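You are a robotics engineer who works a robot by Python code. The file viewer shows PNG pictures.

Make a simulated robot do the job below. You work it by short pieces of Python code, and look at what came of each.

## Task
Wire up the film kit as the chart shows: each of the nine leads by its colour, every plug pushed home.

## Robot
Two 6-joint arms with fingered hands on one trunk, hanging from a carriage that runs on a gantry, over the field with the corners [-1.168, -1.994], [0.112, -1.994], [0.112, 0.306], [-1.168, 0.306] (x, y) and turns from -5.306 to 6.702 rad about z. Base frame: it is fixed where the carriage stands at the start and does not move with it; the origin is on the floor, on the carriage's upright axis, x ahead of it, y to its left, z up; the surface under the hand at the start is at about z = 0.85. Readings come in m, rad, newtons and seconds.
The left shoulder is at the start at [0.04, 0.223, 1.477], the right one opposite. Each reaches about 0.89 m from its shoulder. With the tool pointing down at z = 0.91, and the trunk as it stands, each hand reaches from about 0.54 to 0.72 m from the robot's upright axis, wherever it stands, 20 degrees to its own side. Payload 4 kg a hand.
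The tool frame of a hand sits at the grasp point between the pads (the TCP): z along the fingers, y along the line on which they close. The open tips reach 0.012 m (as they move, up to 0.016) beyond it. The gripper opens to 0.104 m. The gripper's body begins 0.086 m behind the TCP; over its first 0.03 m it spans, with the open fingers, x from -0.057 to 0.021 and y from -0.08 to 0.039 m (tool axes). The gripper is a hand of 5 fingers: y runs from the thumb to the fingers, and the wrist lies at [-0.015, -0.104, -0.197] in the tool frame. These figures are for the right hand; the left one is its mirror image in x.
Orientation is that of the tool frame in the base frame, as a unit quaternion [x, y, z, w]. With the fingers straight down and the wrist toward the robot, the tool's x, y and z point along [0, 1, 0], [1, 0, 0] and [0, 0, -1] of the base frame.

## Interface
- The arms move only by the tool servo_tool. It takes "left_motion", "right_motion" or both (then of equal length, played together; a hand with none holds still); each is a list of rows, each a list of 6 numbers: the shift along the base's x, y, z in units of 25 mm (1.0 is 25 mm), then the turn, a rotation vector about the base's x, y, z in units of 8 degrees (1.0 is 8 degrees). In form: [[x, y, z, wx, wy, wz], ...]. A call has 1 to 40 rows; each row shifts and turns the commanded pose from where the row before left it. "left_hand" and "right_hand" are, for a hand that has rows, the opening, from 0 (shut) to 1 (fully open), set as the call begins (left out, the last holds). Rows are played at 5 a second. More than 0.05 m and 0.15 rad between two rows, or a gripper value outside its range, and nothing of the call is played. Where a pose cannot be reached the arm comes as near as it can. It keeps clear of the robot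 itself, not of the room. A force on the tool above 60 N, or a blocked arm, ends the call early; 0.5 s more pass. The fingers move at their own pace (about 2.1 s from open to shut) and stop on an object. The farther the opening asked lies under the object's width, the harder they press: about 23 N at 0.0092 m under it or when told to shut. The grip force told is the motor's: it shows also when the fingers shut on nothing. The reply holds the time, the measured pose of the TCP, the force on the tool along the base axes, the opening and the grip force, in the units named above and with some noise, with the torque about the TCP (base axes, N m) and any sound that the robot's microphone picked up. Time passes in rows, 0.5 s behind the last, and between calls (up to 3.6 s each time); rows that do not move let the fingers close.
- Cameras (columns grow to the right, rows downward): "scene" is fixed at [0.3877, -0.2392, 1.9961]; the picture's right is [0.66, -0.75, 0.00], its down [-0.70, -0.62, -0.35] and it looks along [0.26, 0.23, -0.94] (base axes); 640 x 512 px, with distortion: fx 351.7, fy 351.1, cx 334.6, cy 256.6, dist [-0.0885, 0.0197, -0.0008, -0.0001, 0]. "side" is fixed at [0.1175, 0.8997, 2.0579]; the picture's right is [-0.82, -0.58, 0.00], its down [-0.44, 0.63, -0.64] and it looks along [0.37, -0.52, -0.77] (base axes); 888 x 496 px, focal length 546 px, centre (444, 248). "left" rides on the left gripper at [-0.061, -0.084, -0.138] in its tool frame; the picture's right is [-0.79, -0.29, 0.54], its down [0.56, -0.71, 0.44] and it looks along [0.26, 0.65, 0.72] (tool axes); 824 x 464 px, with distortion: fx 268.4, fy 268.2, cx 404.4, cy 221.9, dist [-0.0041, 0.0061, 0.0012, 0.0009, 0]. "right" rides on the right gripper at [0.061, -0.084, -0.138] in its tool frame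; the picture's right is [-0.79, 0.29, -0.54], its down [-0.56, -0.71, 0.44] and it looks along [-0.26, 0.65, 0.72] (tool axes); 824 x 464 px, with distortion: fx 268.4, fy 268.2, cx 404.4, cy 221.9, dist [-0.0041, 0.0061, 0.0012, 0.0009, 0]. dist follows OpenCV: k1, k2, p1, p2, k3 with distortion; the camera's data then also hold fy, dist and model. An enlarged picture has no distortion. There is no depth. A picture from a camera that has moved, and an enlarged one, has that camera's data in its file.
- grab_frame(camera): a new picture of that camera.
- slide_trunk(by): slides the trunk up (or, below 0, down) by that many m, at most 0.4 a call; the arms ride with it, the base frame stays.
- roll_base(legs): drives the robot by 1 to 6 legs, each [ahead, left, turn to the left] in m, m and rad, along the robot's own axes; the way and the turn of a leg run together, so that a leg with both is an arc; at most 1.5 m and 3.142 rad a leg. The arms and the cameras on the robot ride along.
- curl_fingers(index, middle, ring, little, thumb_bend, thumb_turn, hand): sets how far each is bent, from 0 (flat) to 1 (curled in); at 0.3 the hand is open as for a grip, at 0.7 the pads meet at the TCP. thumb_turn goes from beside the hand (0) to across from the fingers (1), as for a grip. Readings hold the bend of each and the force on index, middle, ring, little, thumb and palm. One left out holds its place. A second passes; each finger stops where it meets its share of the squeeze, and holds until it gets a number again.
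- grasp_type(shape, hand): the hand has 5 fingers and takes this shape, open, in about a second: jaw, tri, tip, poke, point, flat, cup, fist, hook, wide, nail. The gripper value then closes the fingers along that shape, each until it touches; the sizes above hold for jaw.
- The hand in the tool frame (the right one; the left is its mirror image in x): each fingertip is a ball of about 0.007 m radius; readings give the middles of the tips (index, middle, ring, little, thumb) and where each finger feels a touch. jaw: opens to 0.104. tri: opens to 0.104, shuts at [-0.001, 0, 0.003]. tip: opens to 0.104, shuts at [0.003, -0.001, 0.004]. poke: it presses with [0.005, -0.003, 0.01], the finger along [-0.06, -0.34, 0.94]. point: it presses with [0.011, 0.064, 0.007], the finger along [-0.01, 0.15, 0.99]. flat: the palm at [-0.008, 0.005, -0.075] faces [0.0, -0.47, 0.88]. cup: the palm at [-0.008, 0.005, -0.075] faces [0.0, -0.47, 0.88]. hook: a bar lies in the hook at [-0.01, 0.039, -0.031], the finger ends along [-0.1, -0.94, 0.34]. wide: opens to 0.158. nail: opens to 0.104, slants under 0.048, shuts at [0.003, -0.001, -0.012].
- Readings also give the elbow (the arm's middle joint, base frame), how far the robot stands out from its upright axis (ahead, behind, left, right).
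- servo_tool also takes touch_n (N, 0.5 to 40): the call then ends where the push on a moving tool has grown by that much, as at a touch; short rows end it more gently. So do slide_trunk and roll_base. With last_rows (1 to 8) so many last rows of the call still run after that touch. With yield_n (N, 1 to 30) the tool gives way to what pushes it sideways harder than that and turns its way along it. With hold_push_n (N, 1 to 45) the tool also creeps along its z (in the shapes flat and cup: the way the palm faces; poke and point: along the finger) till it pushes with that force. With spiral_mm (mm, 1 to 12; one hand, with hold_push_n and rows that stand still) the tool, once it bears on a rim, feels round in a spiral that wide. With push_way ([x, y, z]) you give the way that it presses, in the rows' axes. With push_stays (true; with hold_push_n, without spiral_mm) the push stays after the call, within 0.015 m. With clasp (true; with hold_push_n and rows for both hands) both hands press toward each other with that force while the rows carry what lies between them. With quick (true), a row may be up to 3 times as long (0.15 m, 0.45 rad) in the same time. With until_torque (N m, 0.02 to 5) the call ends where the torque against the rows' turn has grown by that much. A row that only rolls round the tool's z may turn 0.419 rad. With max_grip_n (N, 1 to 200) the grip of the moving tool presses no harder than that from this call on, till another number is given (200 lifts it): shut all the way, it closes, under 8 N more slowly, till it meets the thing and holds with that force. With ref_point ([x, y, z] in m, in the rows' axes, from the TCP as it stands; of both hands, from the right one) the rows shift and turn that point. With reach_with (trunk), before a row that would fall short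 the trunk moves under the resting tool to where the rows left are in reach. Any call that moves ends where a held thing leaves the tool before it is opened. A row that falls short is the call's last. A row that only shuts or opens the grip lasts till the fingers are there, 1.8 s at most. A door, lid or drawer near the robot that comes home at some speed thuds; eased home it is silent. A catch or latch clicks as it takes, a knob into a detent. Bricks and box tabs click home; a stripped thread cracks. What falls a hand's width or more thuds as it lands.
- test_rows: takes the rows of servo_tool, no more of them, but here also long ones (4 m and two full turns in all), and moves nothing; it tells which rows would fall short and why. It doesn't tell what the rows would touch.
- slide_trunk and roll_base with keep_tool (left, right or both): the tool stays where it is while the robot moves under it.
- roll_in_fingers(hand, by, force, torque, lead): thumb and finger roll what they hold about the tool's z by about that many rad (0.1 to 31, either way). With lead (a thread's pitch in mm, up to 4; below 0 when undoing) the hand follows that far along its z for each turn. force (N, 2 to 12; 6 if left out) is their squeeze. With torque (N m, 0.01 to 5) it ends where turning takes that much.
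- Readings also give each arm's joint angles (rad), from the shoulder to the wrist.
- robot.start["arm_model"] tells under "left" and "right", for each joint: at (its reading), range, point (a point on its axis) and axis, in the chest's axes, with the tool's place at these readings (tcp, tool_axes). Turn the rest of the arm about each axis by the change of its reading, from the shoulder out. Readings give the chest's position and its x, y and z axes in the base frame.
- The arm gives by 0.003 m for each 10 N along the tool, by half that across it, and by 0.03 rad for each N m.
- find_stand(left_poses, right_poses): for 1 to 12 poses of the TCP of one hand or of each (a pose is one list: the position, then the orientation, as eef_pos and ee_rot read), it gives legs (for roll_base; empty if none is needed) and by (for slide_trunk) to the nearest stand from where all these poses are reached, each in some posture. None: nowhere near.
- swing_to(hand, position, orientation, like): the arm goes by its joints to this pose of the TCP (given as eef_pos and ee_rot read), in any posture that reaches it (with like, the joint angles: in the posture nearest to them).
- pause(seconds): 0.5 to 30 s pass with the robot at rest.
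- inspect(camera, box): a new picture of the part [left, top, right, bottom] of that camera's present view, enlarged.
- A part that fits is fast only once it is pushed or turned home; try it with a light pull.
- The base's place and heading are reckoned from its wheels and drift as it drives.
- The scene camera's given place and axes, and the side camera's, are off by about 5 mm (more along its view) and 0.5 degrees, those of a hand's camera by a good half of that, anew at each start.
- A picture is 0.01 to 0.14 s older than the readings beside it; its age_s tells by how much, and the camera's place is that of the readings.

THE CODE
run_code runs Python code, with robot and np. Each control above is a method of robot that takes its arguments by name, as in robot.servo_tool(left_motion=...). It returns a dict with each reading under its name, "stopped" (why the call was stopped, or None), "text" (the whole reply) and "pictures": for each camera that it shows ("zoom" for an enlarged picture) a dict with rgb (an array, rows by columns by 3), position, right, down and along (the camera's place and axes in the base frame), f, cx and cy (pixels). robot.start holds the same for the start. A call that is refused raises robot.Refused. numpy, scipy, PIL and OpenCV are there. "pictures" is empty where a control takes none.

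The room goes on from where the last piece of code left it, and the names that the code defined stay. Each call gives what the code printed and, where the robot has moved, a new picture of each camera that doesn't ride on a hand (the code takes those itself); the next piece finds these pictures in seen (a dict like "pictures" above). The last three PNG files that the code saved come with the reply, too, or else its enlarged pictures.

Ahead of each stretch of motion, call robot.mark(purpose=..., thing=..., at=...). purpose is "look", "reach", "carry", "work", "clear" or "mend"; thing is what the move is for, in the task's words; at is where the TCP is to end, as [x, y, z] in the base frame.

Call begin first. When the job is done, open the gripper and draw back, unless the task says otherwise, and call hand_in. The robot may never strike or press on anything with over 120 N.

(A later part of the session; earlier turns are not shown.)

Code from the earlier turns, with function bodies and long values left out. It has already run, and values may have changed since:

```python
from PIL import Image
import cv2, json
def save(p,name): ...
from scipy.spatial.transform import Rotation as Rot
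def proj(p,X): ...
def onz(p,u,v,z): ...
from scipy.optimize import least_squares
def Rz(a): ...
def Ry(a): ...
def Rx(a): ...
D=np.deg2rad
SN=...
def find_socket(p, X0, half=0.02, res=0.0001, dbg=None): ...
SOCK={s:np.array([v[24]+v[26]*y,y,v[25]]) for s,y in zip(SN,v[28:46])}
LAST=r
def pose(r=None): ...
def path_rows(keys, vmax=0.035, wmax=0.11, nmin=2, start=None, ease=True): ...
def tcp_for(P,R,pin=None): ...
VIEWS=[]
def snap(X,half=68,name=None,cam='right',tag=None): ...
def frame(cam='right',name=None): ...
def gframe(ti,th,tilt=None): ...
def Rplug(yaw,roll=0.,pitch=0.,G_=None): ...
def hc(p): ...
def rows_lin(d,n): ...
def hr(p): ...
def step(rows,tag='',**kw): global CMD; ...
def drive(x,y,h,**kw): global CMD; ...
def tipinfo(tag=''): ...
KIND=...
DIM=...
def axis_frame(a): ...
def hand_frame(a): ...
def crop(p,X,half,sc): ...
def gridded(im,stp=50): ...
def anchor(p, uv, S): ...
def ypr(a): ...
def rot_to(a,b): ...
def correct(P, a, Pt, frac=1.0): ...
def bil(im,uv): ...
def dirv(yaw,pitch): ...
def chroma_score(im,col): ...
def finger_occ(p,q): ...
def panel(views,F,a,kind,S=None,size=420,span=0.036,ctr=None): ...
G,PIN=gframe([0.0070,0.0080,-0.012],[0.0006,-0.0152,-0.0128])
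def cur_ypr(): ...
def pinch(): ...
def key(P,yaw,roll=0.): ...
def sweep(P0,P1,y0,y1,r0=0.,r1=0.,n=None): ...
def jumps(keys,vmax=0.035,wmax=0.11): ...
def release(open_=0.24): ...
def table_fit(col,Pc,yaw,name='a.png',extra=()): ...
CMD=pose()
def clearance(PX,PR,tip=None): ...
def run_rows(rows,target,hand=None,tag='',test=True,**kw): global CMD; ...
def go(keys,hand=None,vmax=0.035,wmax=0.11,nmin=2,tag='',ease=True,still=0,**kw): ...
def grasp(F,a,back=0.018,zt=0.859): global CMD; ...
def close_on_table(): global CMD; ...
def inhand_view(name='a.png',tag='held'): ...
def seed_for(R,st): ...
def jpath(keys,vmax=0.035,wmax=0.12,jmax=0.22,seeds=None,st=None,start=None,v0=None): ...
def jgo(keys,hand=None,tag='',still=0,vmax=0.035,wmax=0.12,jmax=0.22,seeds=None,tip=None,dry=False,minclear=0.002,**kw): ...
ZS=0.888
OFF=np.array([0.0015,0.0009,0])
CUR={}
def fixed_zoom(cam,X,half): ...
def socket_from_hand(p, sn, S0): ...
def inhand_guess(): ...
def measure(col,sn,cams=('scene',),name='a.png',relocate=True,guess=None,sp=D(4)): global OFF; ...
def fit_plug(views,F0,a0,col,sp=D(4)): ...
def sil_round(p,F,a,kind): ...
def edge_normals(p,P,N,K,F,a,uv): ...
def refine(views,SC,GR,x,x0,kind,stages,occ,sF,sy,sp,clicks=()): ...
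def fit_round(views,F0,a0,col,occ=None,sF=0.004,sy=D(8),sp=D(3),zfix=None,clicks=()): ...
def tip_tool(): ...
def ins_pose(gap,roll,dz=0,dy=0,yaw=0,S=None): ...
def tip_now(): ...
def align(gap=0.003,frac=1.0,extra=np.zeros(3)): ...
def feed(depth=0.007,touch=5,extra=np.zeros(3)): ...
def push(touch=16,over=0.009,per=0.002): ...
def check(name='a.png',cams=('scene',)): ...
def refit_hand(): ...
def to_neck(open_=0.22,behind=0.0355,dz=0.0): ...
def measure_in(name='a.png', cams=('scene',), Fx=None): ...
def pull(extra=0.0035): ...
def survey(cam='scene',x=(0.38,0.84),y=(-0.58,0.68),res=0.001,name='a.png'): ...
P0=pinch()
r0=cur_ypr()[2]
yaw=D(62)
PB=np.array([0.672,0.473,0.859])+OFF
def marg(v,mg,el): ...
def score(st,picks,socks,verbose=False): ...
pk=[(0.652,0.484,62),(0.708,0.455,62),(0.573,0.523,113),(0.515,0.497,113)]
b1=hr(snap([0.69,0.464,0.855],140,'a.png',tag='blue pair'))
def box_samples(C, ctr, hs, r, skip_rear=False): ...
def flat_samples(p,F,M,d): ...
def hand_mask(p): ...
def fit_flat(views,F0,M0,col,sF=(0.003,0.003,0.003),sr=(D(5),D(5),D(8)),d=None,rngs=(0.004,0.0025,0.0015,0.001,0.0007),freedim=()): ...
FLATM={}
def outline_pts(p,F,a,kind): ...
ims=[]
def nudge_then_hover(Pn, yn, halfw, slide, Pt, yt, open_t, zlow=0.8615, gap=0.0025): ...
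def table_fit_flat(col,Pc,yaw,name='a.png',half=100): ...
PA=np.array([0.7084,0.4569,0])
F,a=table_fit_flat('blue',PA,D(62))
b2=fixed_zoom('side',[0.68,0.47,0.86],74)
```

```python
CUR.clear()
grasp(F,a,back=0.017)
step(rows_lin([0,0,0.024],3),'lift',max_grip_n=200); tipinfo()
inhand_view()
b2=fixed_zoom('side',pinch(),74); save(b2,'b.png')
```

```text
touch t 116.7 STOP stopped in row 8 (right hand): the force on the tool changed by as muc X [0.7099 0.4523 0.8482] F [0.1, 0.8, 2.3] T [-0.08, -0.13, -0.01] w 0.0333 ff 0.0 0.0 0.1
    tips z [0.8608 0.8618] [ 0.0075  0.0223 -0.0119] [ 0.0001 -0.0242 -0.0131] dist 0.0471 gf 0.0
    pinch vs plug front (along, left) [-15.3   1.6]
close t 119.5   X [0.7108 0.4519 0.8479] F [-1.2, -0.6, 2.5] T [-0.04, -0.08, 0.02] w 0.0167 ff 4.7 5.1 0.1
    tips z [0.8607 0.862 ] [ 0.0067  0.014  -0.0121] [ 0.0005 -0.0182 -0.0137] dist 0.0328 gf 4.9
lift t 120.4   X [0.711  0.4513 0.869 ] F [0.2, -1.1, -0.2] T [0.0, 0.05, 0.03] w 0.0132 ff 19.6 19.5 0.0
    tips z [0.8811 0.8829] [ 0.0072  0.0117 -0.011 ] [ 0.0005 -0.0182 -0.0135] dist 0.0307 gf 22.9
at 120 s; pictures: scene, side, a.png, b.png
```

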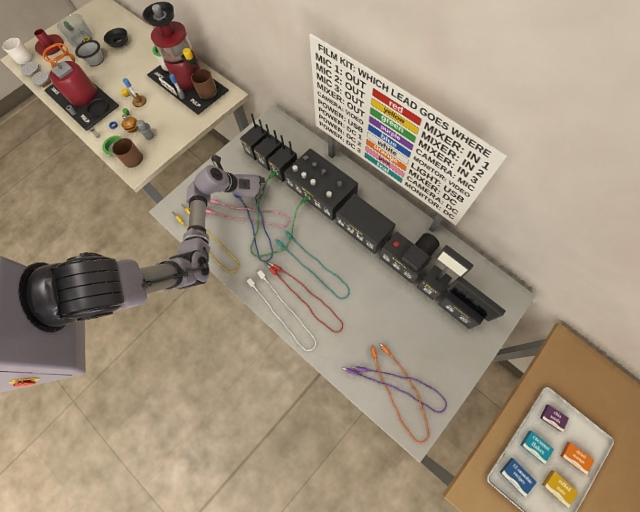

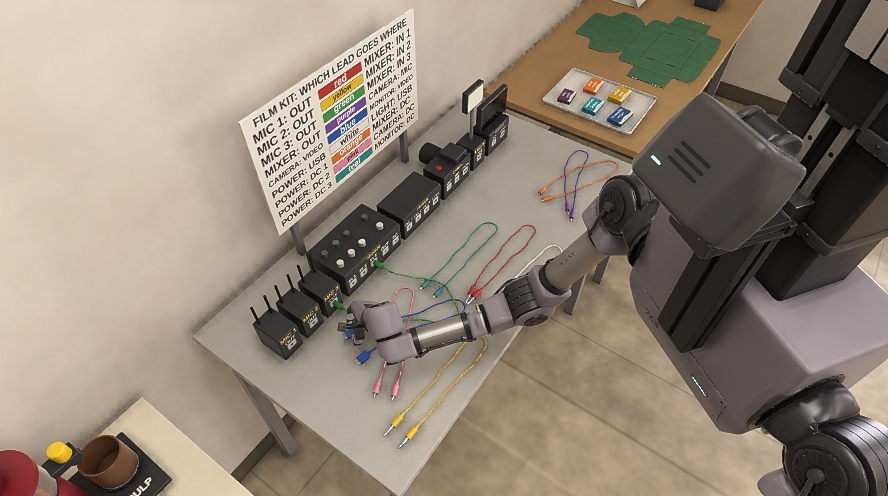

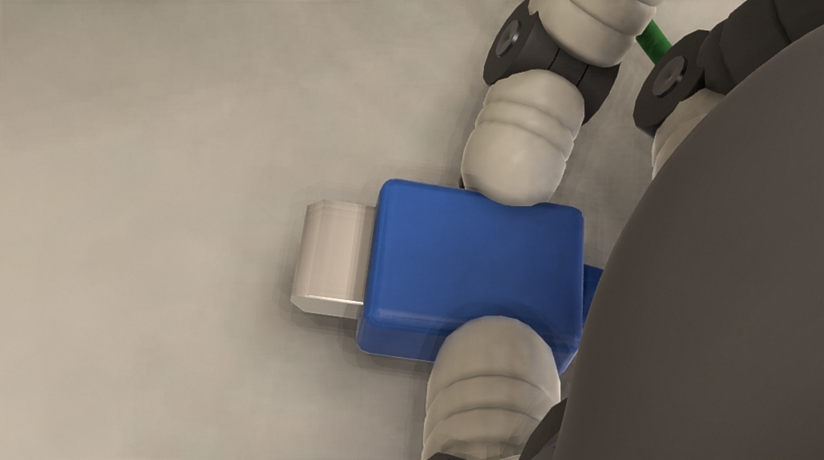

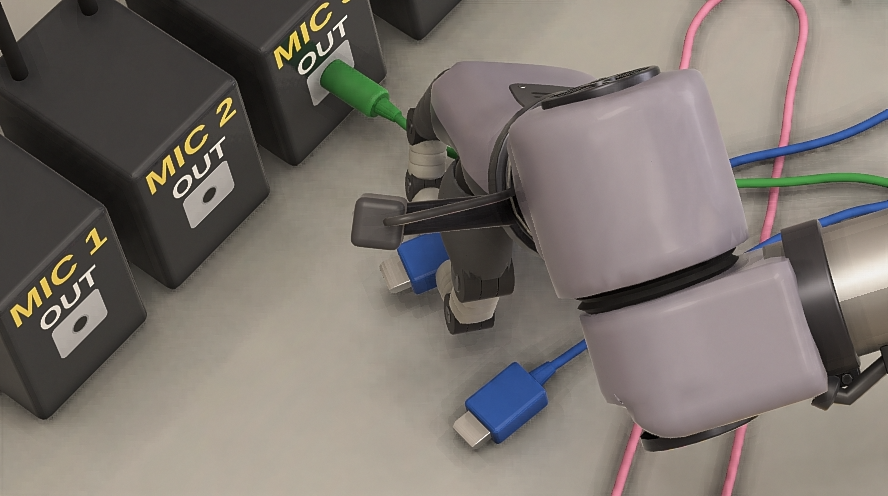

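```python
X,R=pose(); A=hr(VIEWS[-1]); T=np.array(LAST['right_fingertips']); g,m=gframe(T[0],T[4])
Ft=m+0.016*g[:,0]-0.006*g[:,2]
F,M,info,d=fit_flat([A],X+R@Ft,R@g,'blue'); print('hand only',info,np.round(g.T@(R.T@(F-X)-m)*1000,1),np.rad2deg(Rot.from_matrix(M).as_euler('ZYX')))
FLATM.update(M=M); im1=panel([A],F,M[:,0],'hdmi',span=0.028,ctr=F-0.008*M[:,0])
B=dict(b2); B['position']=B['position']+OFF
F2,M2,info,d=fit_flat([A,B],F,M,'blue'); print('both',info,np.round(g.T@(R.T@(F2-X)-m)*1000,1),np.rad2deg(Rot.from_matrix(M2).as_euler('ZYX')))
FLATM.update(M=M2); Image.fromarray(np.hstack([im1,panel([A,B],F2,M2[:,0],'hdmi',span=0.028,ctr=F2-0.008*M2[:,0])])).save('a.png')
CUR.update(F=R.T@(F-X),M=R.T@M,a=R.T@M[:,0],up=R.T@M[:,2],col='blue')
```

```text
hand only [(110, 131)] [16.6 -0.7 -8.1] [61.19483059  2.59857275  4.13328231]
both [(107, 129), (79, 89)] [16.6 -1.2 -8. ] [60.65150617  1.7621583   5.49688417]
at 120 s; pictures: a.png
```

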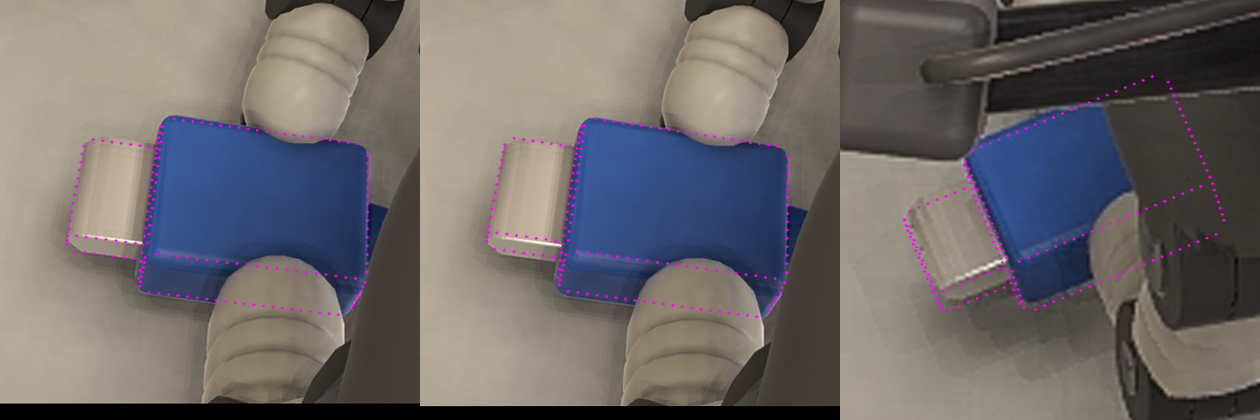

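```python
robot.mark(purpose='mend',thing='blue lead, grip the plug deeper',at=[0.712,0.468,0.845])
yaw=D(74); P=pinch()+[0.001,0.016,0]; P[2]=0.8645
go([key(P,yaw)],vmax=0.008,wmax=0.07,tag='set down')
step(rows_lin([0,0,-0.002],1)+[[0]*6],'ease',right_hand=0.28); tipinfo()
step(rows_lin([0,0,-0.012],9),'touch',touch_n=3.0); tipinfo()
assert pinch()[2]<0.8605
close_on_table()
step(rows_lin([0,0,0.024],3),'lift',max_grip_n=200); tipinfo()
def inhand_flat(col,name='a.png'):
    X,R=pose(); A=hr(inhand_view(None)); T=np.array(LAST['right_fingertips']); g,m=gframe(T[0],T[4])
    F,M,info,d=fit_flat([A],X+R@(m+0.016*g[:,0]-0.005*g[:,2]),R@g,col); print('in hand',info,np.round(g.T@(R.T@(F-X)-m)*1000,1),np.round(np.rad2deg(Rot.from_matrix(M).as_euler('ZYX')),1))
    FLATM.update(M=M); Image.fromarray(panel([A],F,M[:,0],KIND[col],span=0.028,ctr=F-0.008*M[:,0])).save(name)
    CUR.update(F=R.T@(F-X),M=R.T@M,a=R.T@M[:,0],up=R.T@M[:,2],col=col)
inhand_flat('blue')
```

```text
set down t 122.0   X [0.711  0.4687 0.8504] F [-0.1, -0.3, 0.6] T [0.02, -0.01, -0.01] w 0.0131 ff 19.6 20.1 0.1
    err mm [-1.6  1.  -1. ] deg [-0.3 -0.1  0.5]
ease t 122.8   X [0.7121 0.4686 0.8467] F [0.7, 0.2, 0.8] T [0.02, 0.0, -0.04] w 0.0172 ff 0.1 0.3 0.1
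    tips z [0.8586 0.8601] [ 0.0077  0.0141 -0.0108] [-0.0003 -0.02   -0.0131] dist 0.0351 gf 0.2
touch t 124.1 STOP stopped in row 4 (right hand): the force on the tool changed by as muc X [0.7108 0.4683 0.8443] F [-0.3, -0.3, -0.6] T [-0.01, 0.0, -0.03] w 0.0255 ff 0.2 0.3 0.1
    tips z [0.8573 0.859 ] [ 0.0071  0.0156 -0.0123] [ 0.001  -0.0184 -0.0141] dist 0.0346 gf 5.9
close t 125.7   X [0.7113 0.4683 0.8442] F [-1.0, -0.4, 4.8] T [0.01, 0.0, -0.05] w 0.0183 ff 5.6 6.3 0.0
    tips z [0.8569 0.859 ] [ 0.0063  0.0144 -0.0122] [ 0.0006 -0.0169 -0.0145] dist 0.0319 gf 4.9
lift t 126.6   X [0.7108 0.4685 0.8659] F [0.2, -0.2, 0.0] T [0.0, 0.01, 0.01] w 0.0167 ff 8.2 8.4 0.1
    tips z [0.8786 0.8792] [ 0.0063  0.0144 -0.0122] [-0.0003 -0.0157 -0.0133] dist 0.0308 gf 9.9
in hand [(112, 126)] [15.9 -1.  -4.3] [69.5  2.4 -0.1]
at 127 s; pictures: scene, side, a.png
```

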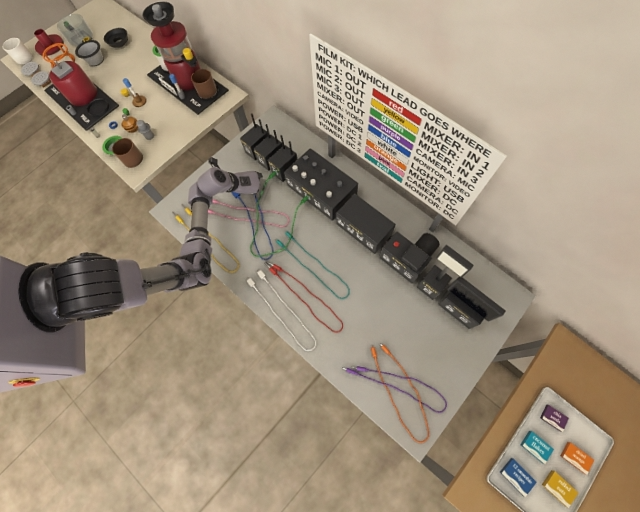

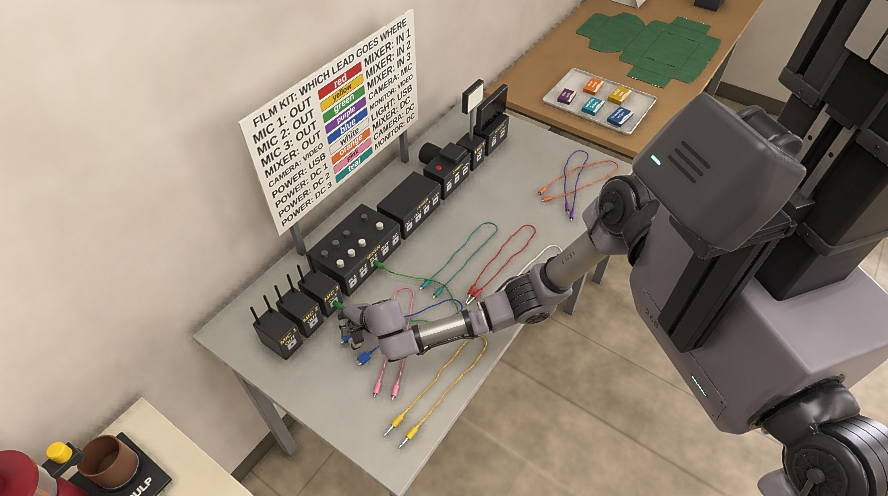

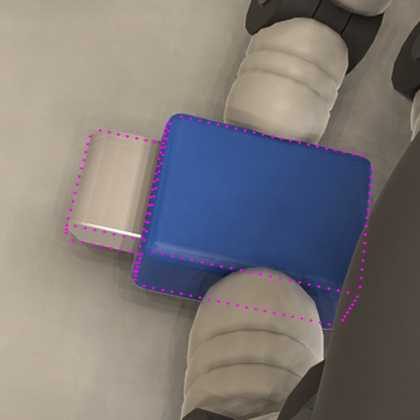

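```python
def keyp(P,yaw,roll=0.,pitch=0.): R=Rplug(yaw,roll,pitch); return (tcp_for(P,R),R)
robot.mark(purpose='carry',thing='blue lead to CAMERA VIDEO',at=[0.765,-0.19,0.878])
ks=[keyp([0.70,0.462,0.94],D(68),0,D(5)),keyp([0.665,0.42,1.09],D(45),0,D(22))]
jgo(ks,vmax=0.028,tag='lift'); tipinfo()
```

```text
path {'n': 10, 'margin': 0.34, 'min_q6': 1.09, 'max_q2': 0.27, 'elbow_z': 1.081, 'end': [0.1, 0.25, 1.94, -0.5, -1.67, 2.14]} clear ((0.038, 0, 3, 0), 0.033)
lift t 129.1   X [0.6696 0.4224 1.0752] F [0.0, 0.4, -0.6] T [0.02, -0.03, -0.03] w 0.0164 ff 8.8 8.9 0.0
    err mm [-0.9  1.  -2.6] deg [ 0.1  0.2 -0.3]
    tips z [1.0861 1.0877] [ 0.0063  0.0144 -0.0122] [ 0.0005 -0.0159 -0.013 ] dist 0.0309 gf 10.1
at 129 s; pictures: scene, side
```

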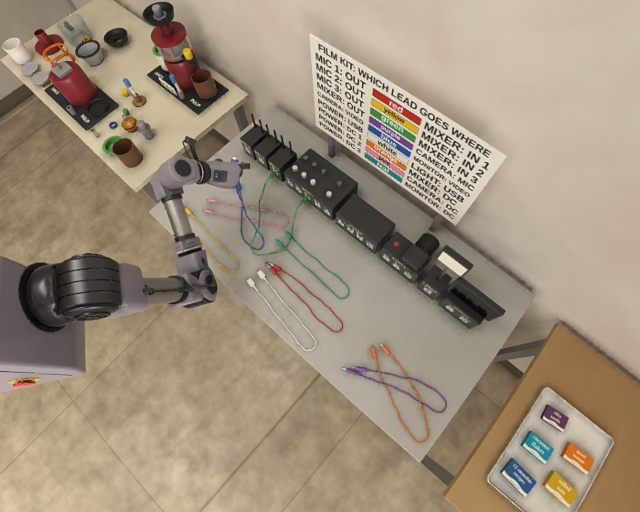

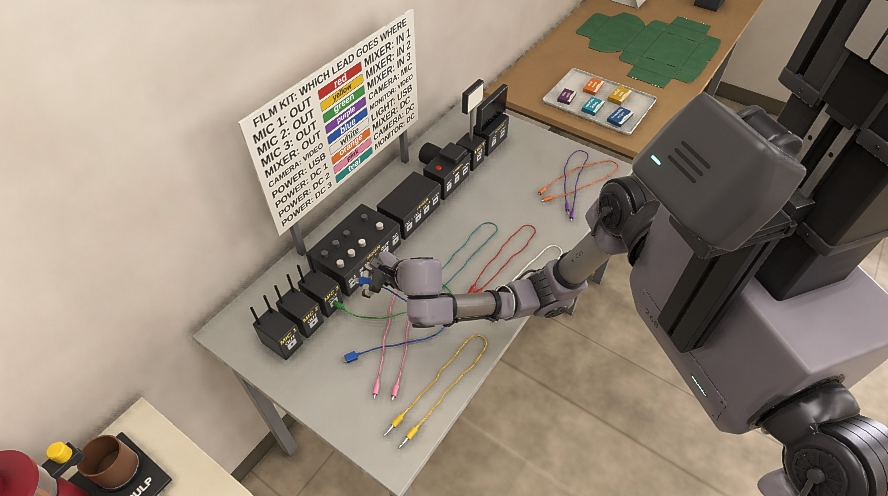

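```python
drive(0.1,0.24,D(30)); tipinfo()
p=fixed_zoom('scene',[0.64,0.28,0.88],85); save(p,'a.png')
```

```text
leg [ 0.024 -0.099] -0.433 max x,y [0.1   0.295]
drive t 131.0   X [0.7448 0.0735 1.0767] F [0.3, -0.5, -0.1] T [0.05, 0.01, -0.01] w 0.0172 ff 8.9 8.9 0.1
   stand [0.0948, 0.236, 0.522]
    tips z [1.0875 1.0892] [ 0.0063  0.0144 -0.0122] [ 0.0005 -0.0159 -0.013 ] dist 0.0309 gf 10.2
at 131 s; pictures: scene, side, a.png
```

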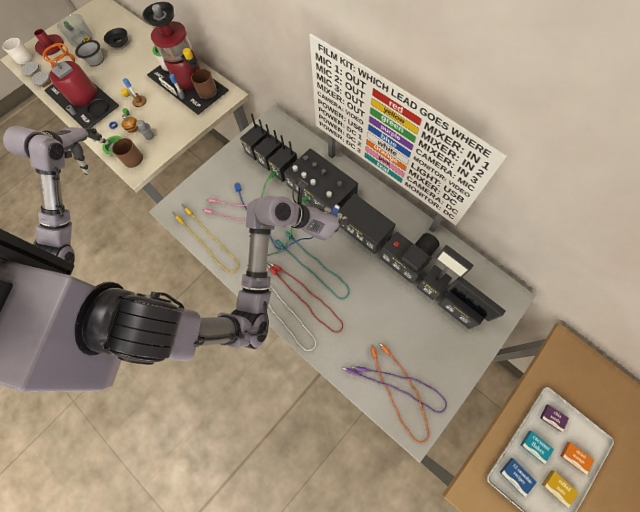

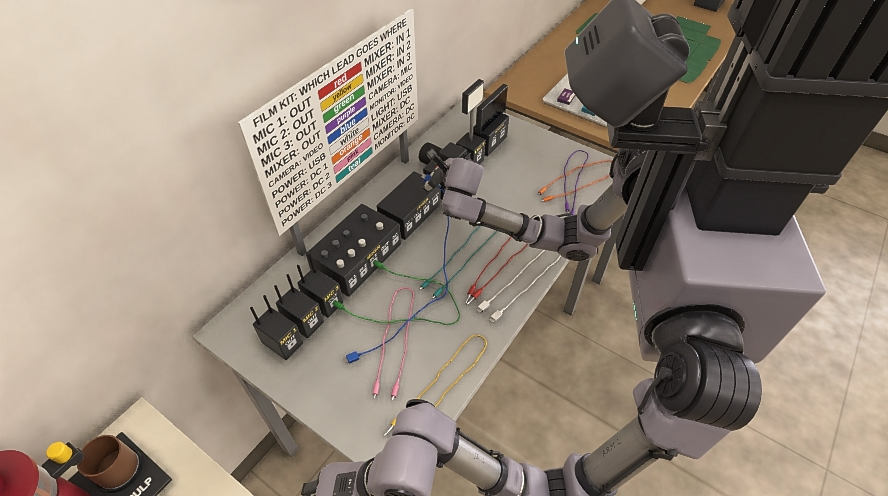

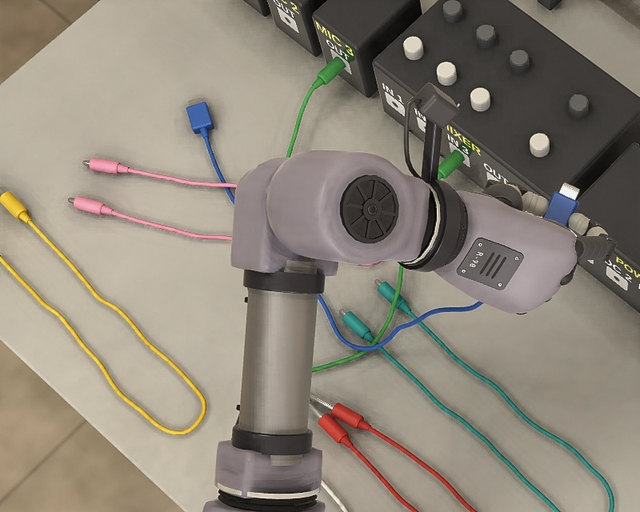

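```python
def hand_frame(a):
    a=np.array(a)/np.linalg.norm(a); gy=(CUR['M'][:,1] if 'M' in CUR else G[:,1]); gy=gy-a*(gy@a); gy/=np.linalg.norm(gy); return np.c_[a,gy,np.cross(a,gy)]
def fit_plug(views,F0,a0,col,sp=D(4)):
    if KIND[col] in('usb','hdmi'):
        X,R=pose(); F,M,info,_=fit_flat(views[:1],F0,R@CUR['M'],col,rngs=(0.003,0.002,0.0013,0.0009,0.0007))
        print('   hand only: F tool',np.round(R.T@(F-X)*1000,1),np.round(np.rad2deg(Rot.from_matrix(M).as_euler('ZYX')),1),info)
        if len(views)>1: F,M,info,_=fit_flat(views,F,M,col,rngs=(0.0025,0.0015,0.001,0.0007))
        FLATM.update(M=M); CUR.update(M=R.T@M,up=R.T@M[:,2]); print('   roll',round(np.rad2deg(Rot.from_matrix(M).as_euler('ZYX'))[2],1)); return F,M[:,0],info
    return fit_round(views,F0,a0,col,finger_occ,sF=0.003,sp=sp)
CUR['S']=np.r_[(SOCK['CVID']+OFF)[:2],ZS]
jgo([ins_pose(0.045,0,dz=0.07,dy=0.075,yaw=D(5)),ins_pose(0.030,0,dz=0.004)],vmax=0.028,still=1,tag='standoff',tip=tip_tool()); tipinfo()
F,a,S=measure('blue','CVID')
```

```text
path {'n': 14, 'margin': 0.31, 'min_q6': 1.33, 'max_q2': 0.67, 'elbow_z': 1.081, 'end': [-0.01, 0.67, 1.22, -0.0, -1.33, 2.38]} clear ((0.027, 14, 12, 0), 0.045)
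standoff t 134.6   X [ 0.7487 -0.1905  0.88  ] F [-0.2, 0.0, -0.3] T [-0.01, 0.0, -0.01] w 0.0166 ff 10.4 10.8 0.1
    err mm [ 0.5  0.7 -2.7] deg [0.2 0.1 0.1]
    tips z [0.8926 0.8939] [ 0.0063  0.0144 -0.0122] [ 0.0009 -0.0174 -0.0133] dist 0.0323 gf 10.4
   sockets seen [('CVID', [0.7, -1.4])]
   hand only: F tool [16.7 -2.  -2.4] [-2.4 -1.3 -0.7] [(108, 123)]
   roll 0.7
   tip-S [-29.4   2.2   4.2] yaw,pitch [-1.4  4.4] [(87, 96), (58, 58)] F tool [17.7 -3.6 -4.9] a [ 0.939 -0.154  0.309]
at 135 s; pictures: scene, side, a.png
```

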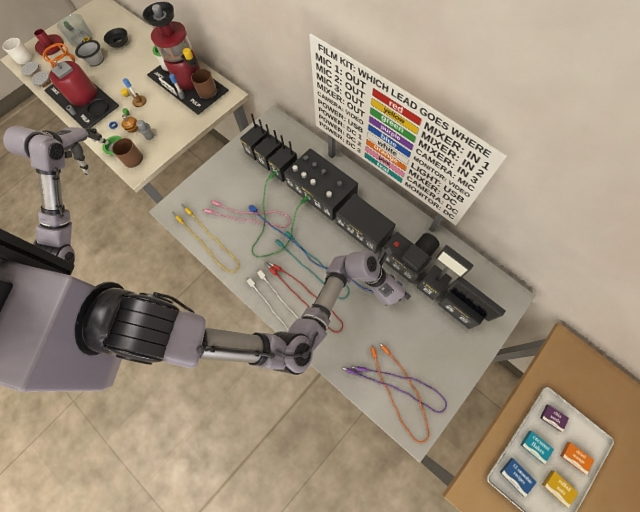

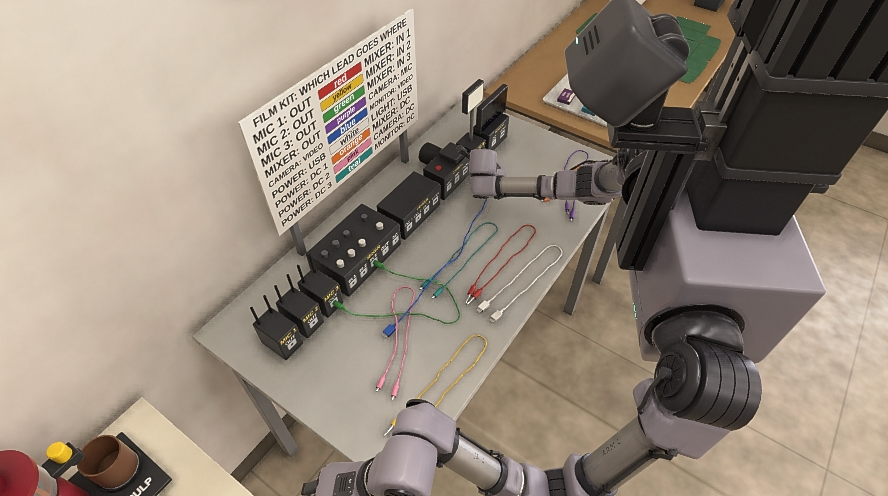

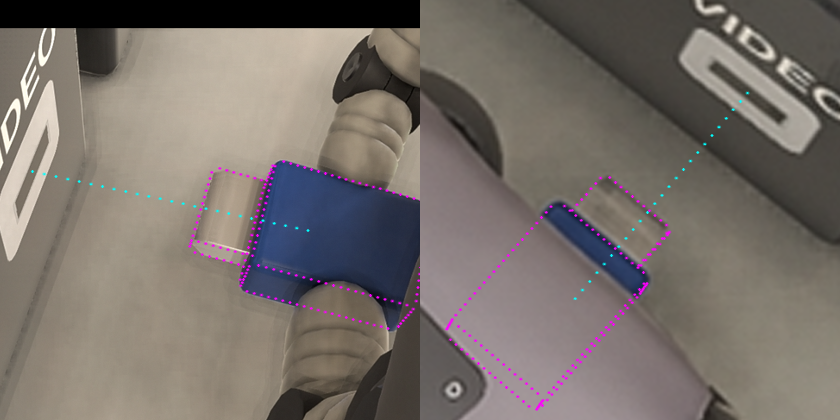

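```python
def shifted(p,d): q=dict(p); q['position']=np.array(p['position'])+d; return q
def measure(col,sn,cams=('scene',),name='a.png',relocate=True,guess=None,sp=D(4),again=False):
    global OFF
    X,R=pose(); Ft,at=guess or ((CUR['F'],CUR['a']) if 'F' in CUR else inhand_guess()); F0=X+R@Ft; a0=R@at
    kind=KIND[col]; lp=DIM[kind]['lp']; zs=CUR.get('zs',ZS)
    if again: views=CUR['views']; S0=CUR['S']
    else:
        S0=np.r_[(SOCK[sn]+OFF)[:2],zs]; frame(); near=np.linalg.norm(F0-S0)<0.052
        A=hr(snap((F0+S0)/2-0.012*a0 if near else F0+0.003*a0,110,tag=col+' '+sn)); As=A if near else hr(snap(S0,100,tag=sn))
        if relocate:
            fs=socket_from_hand(As,sn,S0,zs); print('   sockets seen',[(n,np.round((P-S0)[:2]*1000,1).tolist()) for n,P in fs])
            own=[P for n,P in fs if n==sn]
            if fs: S0=own[0] if own else np.mean([P for n,P in fs],0)
        views=[A]
        for c in cams:
            B=fixed_zoom(c,(F0-OFF+SOCK[sn])/2,{'scene':54,'side':74}[c]); ref=None
            for n in sorted(SN,key=lambda n:abs(SOCK[n][1]-SOCK[sn][1]))[:4]:
                ref=find_socket(B,SOCK[n],res=0.0002)
                if ref and np.abs(ref[1]-SOCK[n]).max()<0.003: B=anchor(B,ref[0],S0+SOCK[n]-SOCK[sn]); break
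                ref=None
            if ref is None: B=shifted(B,S0-SOCK[sn]); print('   no socket seen by',c)
            views.append(B)
    if kind in('usb','hdmi'):
        Fh,Mh,info,_=fit_flat(views[:1],F0,R@CUR['M'],col,rngs=(0.003,0.002,0.0013,0.0009,0.0007)); F,M=Fh,Mh; w=S0-views[0]['position']; w/=np.linalg.norm(w)
        print('   hand only',np.round(np.rad2deg(Rot.from_matrix(M).as_euler('ZYX')),1),np.round((Fh+lp*Mh[:,0]-S0)*1000,1))
        if len(views)>1:
            for it in range(4):
                F,M,info,_=fit_flat(views,Fh,Mh,col,rngs=(0.002,0.0013,0.0009,0.0007)); d=((Fh-F)@w)*w*1.15
                if np.linalg.norm(d)<0.0002 or it==3: break
                S0=S0+d; views=views[:1]+[shifted(B,d) for B in views[1:]]
        a=M[:,0]; FLATM.update(M=M); CUR.update(M=R.T@M,up=R.T@M[:,2]); print('   roll',round(np.rad2deg(Rot.from_matrix(M).as_euler('ZYX'))[2],1))
    else: F,a,info=fit_round(views,F0,a0,col,finger_occ,sF=0.003,sp=sp)
    OFF=np.r_[(S0-SOCK[sn])[:2],0]; CUR.update(F=R.T@(F-X),a=R.T@a,S=S0,zs=S0[2],views=views,col=col,sn=sn)
    print('   tip-S',np.round((F+lp*a-S0)*1000,1),'yaw,pitch',ypr(a),info,'F tool',np.round(CUR['F']*1000,1),'a',np.round(CUR['a'],3),'S',np.round(S0,4))
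    Image.fromarray(panel(views,F,a,kind,S0,span=0.036 if kind=='jack' else 0.028,ctr=F+(0.008 if kind=='jack' else 0.002)*a)).save(name); return F,a,S0
def socket_from_hand(p,sn,S0,zs=ZS):
    out=[]
    for n in SN:
        d=SOCK[n]-SOCK[sn]
        if abs(d[1])>0.1: continue
        u,v=proj(p,S0+d); h,w=p['rgb'].shape[:2]
        if not(15<u<w-15 and 15<v<h-15): continue
        for dx in (0,0.002,-0.002,0.004,-0.004):
            f=find_socket(p,S0+d+[dx,0,0],res=0.0002)
            if f: break
        if f and np.linalg.norm(onz(p,*f[0],zs)-d-S0)<0.012: out.append((n,onz(p,*f[0],zs)-d))
    return out
F,a,S=measure('blue','CVID',again=True)
```

```text
hand only [-2.3 -2.3 -0. ] [-29.7   1.1   1.9]
   roll 0.5
   tip-S [-30.    2.2   4.1] yaw,pitch [-1.6  3.4] [(88, 101), (41, 55)] F tool [17.1 -2.5 -3.4] a [ 0.934 -0.149  0.325] S [ 0.803  -0.1936  0.8861]
at 135 s; pictures: a.png
```

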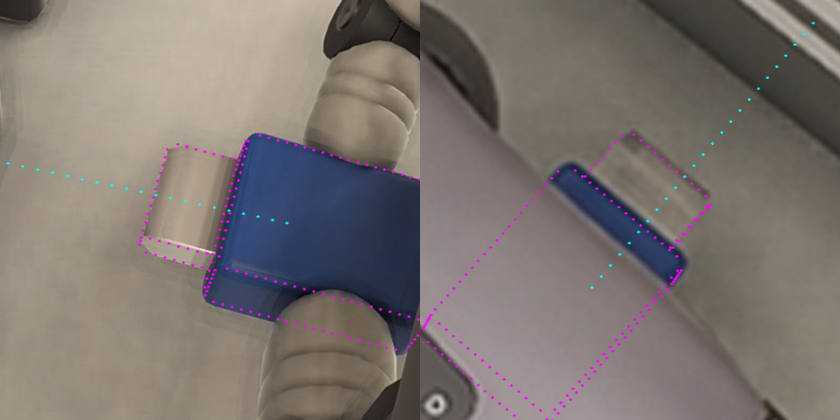

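```python
def align(gap=0.003,frac=1.0,extra=np.zeros(3)):
    Xt,Rt=correct(tip_now(),pose()[1]@CUR['a'],CUR['S']-[gap,0,0]+extra,frac)
    if 'up' in CUR:
        u=Rt@CUR['up']; Q=Rx(frac*np.arctan2(u[1],u[2])); P=Xt+Rt@tip_tool(); Xt=P+Q@(Xt-P); Rt=Q@Rt
    X,R=pose(); bias=X-CMD[0]; Rb=CMD[1]@R.T
    go([(Xt-0.6*bias,Rb@Rt)],vmax=0.007,wmax=0.03,still=1,tag='align',ease=False); print('    tip-S by reading',np.round((tip_now()-CUR['S'])*1000,1))
align(0.006)
F,a,S=measure('blue','CVID')
```

```text
align t 136.1   X [ 0.7716 -0.1924  0.8782] F [-0.5, 0.5, 0.1] T [0.0, -0.01, -0.04] w 0.0166 ff 9.4 9.6 0.1
    err mm [-0.2  1.5 -0.7] deg [-0.1  0.1  0.2]
    tip-S by reading [-6.6  1.1  0.9]
   sockets seen [('CVID', [-0.0, -9.3])]
   hand only [-2.4  0.9 -5. ] [-6.2  9.6  0.4]
   roll -7.1
   tip-S [-6.4  5.  -7.6] yaw,pitch [-4.2 -4.6] [(60, 77), (39, 39)] F tool [16.4 -1.  -1.2] a [ 0.914 -0.071  0.399] S [ 0.8026 -0.1997  0.8915]
at 136 s; pictures: scene, side, a.png
```

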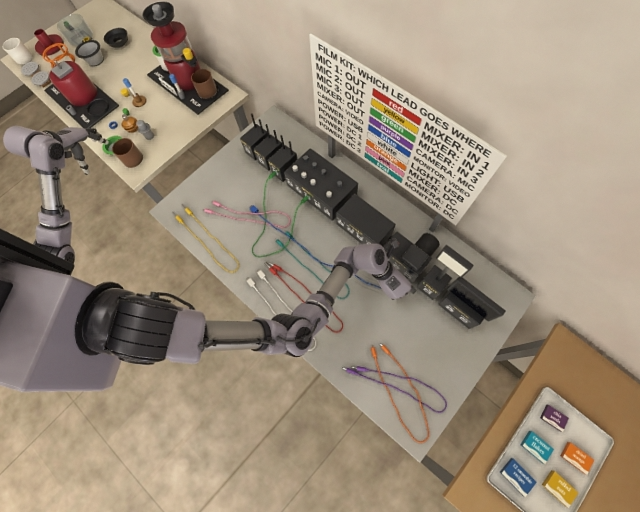

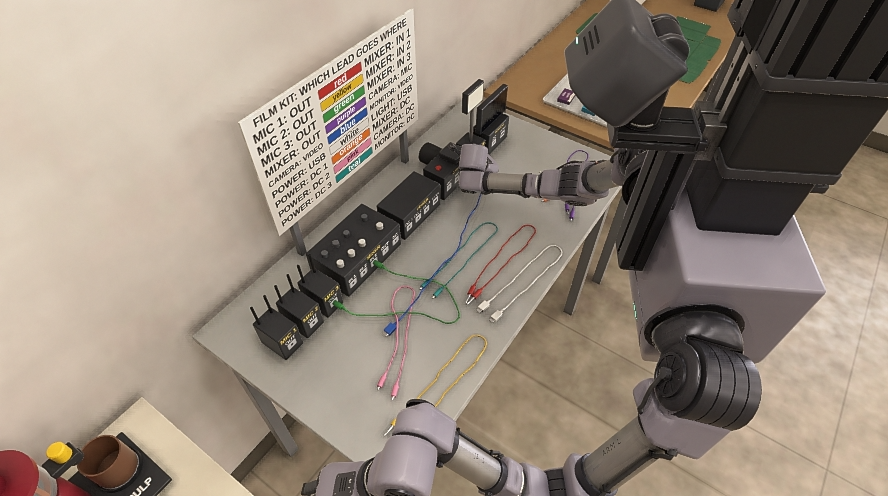

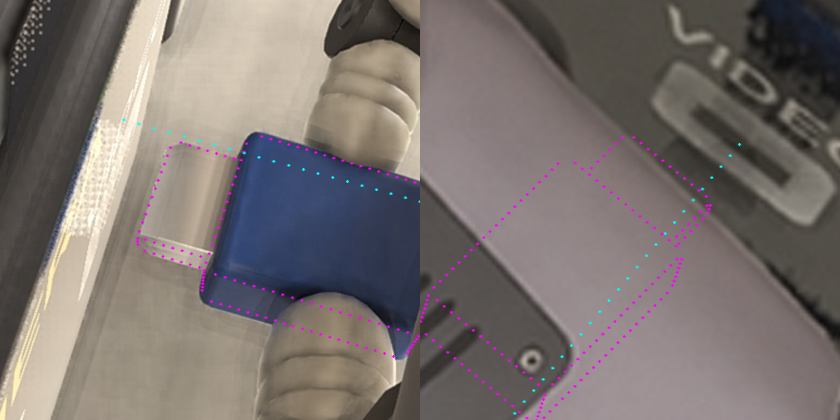

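```python
Rp=[p for p in VIEWS if p['tag']=='blue CVID'][0]['R']; M=Rp.T@Rz(D(-1.6))@Ry(D(-3.2))@Rx(D(0.5))
CUR.update(S=np.array([0.803,-0.1936,0.8861]),zs=0.8861,F=np.array([0.0171,-0.0025,-0.0034]),a=M[:,0],M=M,up=M[:,2]); OFF=np.r_[(CUR['S']-SOCK['CVID'])[:2],0]
print(np.round((tip_now()-CUR['S'])*1000,1))
robot.mark(purpose='work',thing='push blue plug into CAMERA VIDEO',at=[0.788,-0.1935,0.877])
e=feed(depth=0.005,touch=4)
check()
```

```text
[-6.6  1.   0.9]
feed t 138.3 STOP stopped in row 8 (right hand): the force on the tool changed by as muc X [ 0.7808 -0.1935  0.8774] F [-1.5, 0.2, 0.0] T [-0.01, -0.01, 0.02] w 0.0166 ff 17.8 18.0 0.1
    tip-S by reading [ 2.6 -0.1  0.1]
at 138 s; pictures: scene, side, a.png
```

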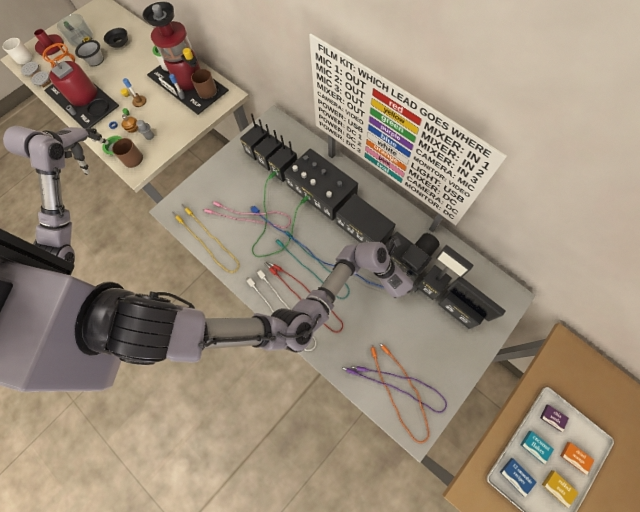

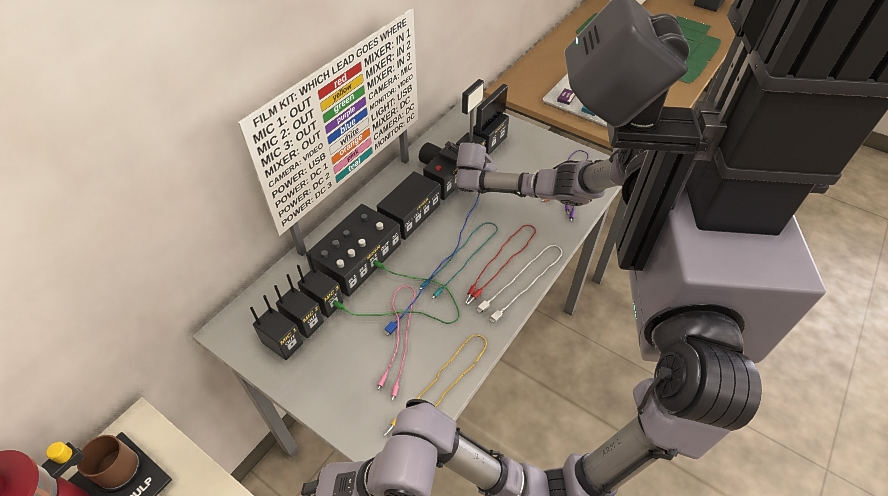

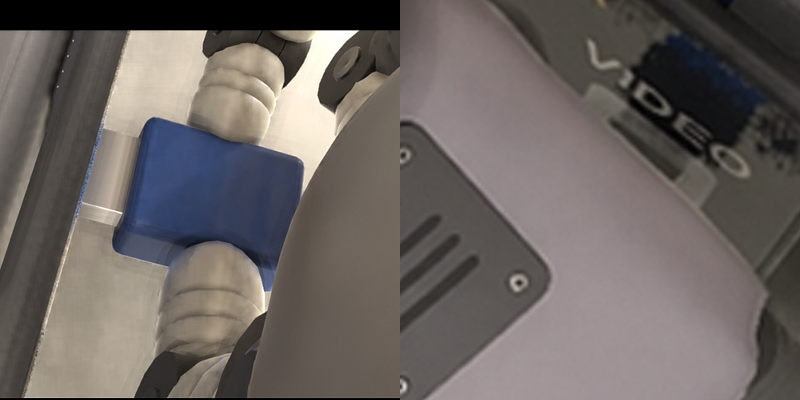

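```python
def push(touch=20,over=0.011,per=0.0017,up=0.0015,side=0.):
    lp=DIM[KIND[CUR['col']]]['lp']; d=lp-(tip_now()-CUR['S'])[0]+over; n=int(np.ceil(d/per)); rows=np.array(rows_lin([d,0,0],n)); k=min(n,5); rows[:k,2]+=up/k/0.025; rows[:k,1]+=side/k/0.025
    r=step(rows,'push',touch_n=touch); tipinfo()
    e=tip_now()-CUR['S']; print('    short of home by reading',round((lp-e[0])*1000,1),'off axis',np.round(e[1:]*1000,1)); return 'snap' in r['text'] or 'click' in r['text']
ok=push()
check()
```

```text
push t 140.9   X [ 0.7906 -0.1936  0.876 ] F [-17.2, 0.3, 3.3] T [0.02, -0.18, -0.03] w 0.0166 ff 20.1 22.1 0.0
    tips z [0.8899 0.8889] [ 0.0066  0.0133 -0.0131] [-0.0051 -0.0145 -0.0146] dist 0.0302 gf 23.1
    short of home by reading -2.9 off axis [-0.2 -1.5]
at 141 s; pictures: scene, side, a.png
```

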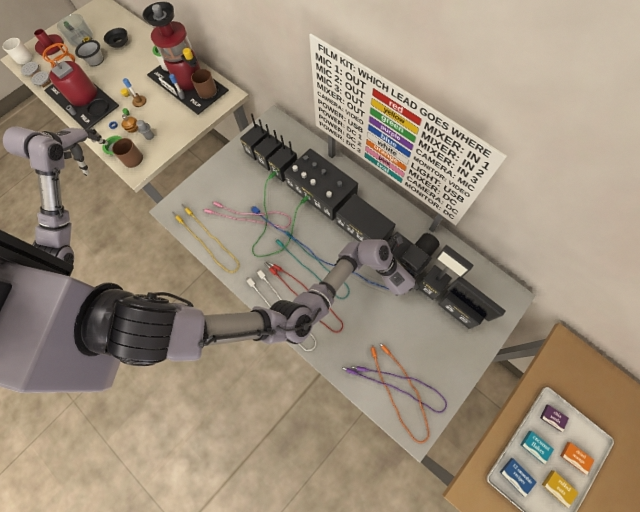

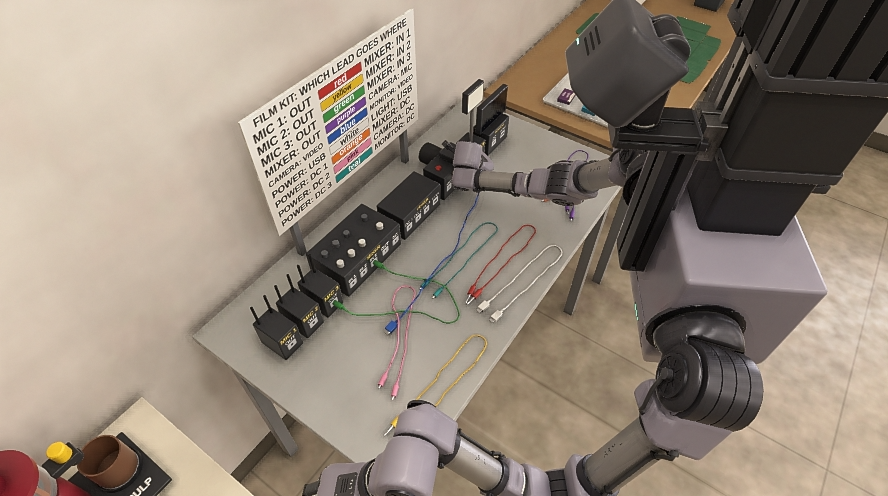

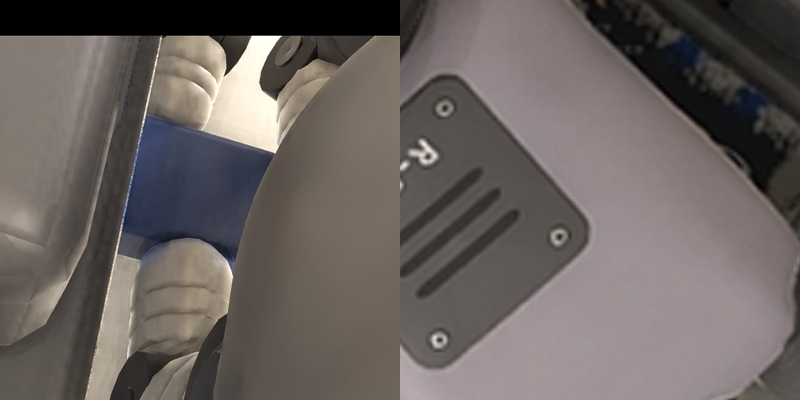

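```python
d=pose()[0]-CMD[0]; print(d)
step(rows_lin([d[0]+0.0005,0,-0.001],2)+[[0]*6],'unload'); tipinfo()
frame(); A=hr(snap(CUR['S']-[0.018,0,0],90,'a.png',tag='check'))
p=fixed_zoom('side',SOCK['CVID']-[0.02,0,0],74); save(p,'b.png')
X,R=pose(); print('camera x',A['position'],'pinch',pinch())
```

```text
[-0.00815667 -0.0001     -0.0029    ]
unload t 141.6   X [ 0.7887 -0.193   0.8769] F [-4.6, -0.2, 1.3] T [-0.02, -0.05, 0.0] w 0.0161 ff 19.7 19.6 0.1
    tips z [0.8905 0.8893] [ 0.0072  0.0141 -0.0126] [-0.0042 -0.0151 -0.0138] dist 0.0314 gf 23.1
camera x [ 0.81095598 -0.11774734  1.03031512] pinch [ 0.78589466 -0.19268951  0.88989129]
at 142 s; pictures: scene, side, a.png, b.png
```

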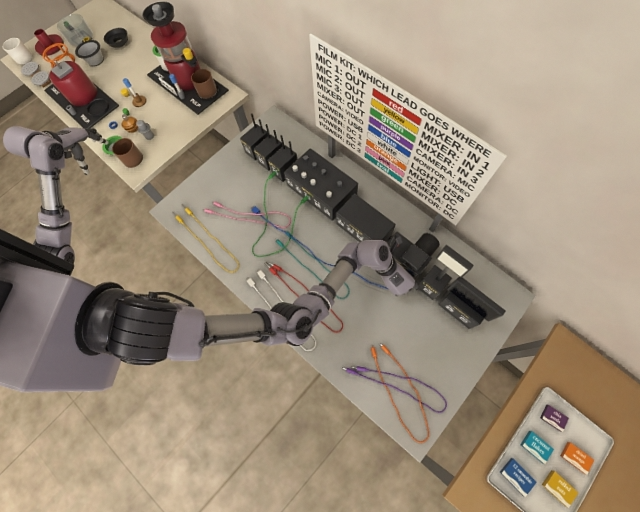

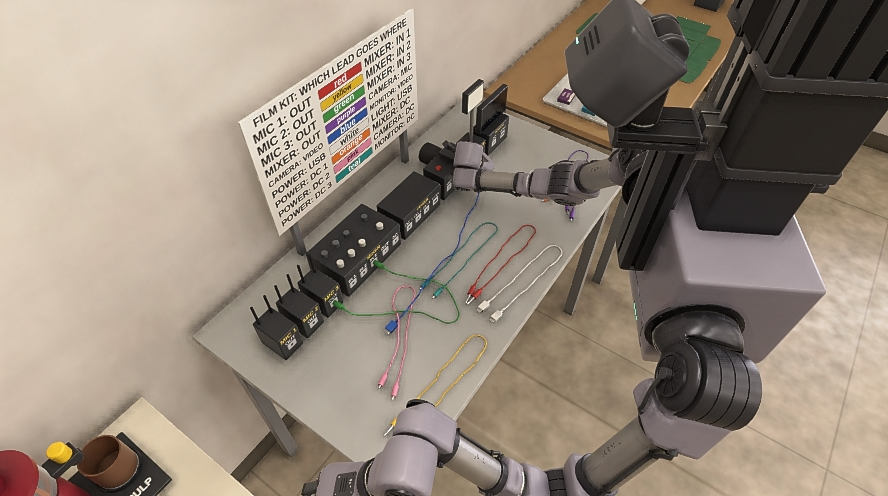

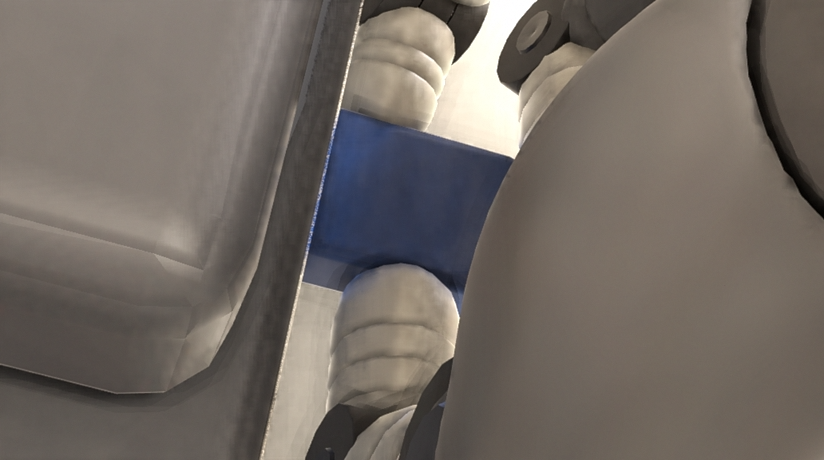

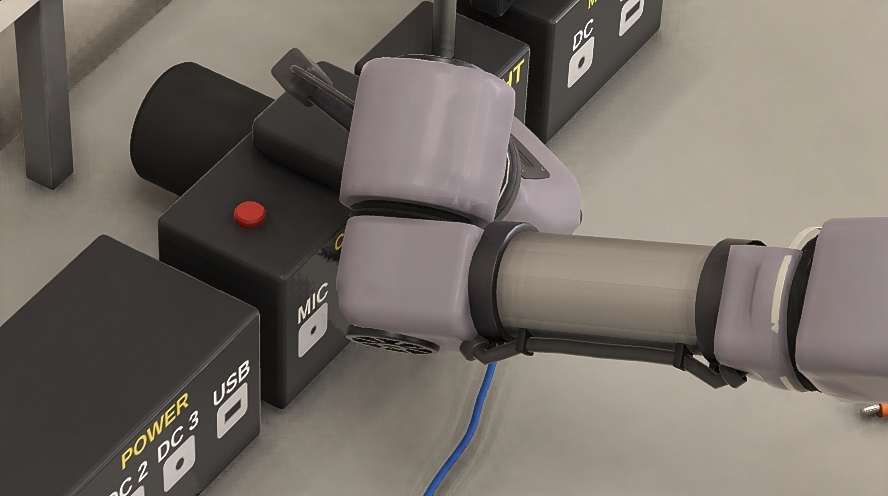

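```python
def neck_at(Fx,open_,behind=0.0365,dz=0.0,dy=0.0):
    X,R=pose(); d=(Fx-behind)-(X+R@PIN)[0]-0.0015+X[0]-CMD[0][0]
    step([[0]*6]+rows_lin([d*0.6,0,0],2)+rows_lin([d*0.4,dy,dz],1)+[[0]*6],'back',right_hand=open_)
neck_at(0.799,0.28,dz=-0.001); tipinfo()
check()
```

```text
back t 144.5   X [ 0.7606 -0.1955  0.8779] F [-0.1, 0.2, -0.6] T [0.01, -0.03, -0.02] w 0.03 ff 0.0 0.0 0.0
    tips z [0.8906 0.8911] [ 0.0077  0.0209 -0.0119] [-0.0006 -0.0214 -0.0131] dist 0.0431 gf 0.0
at 144 s; pictures: scene, side, a.png
```

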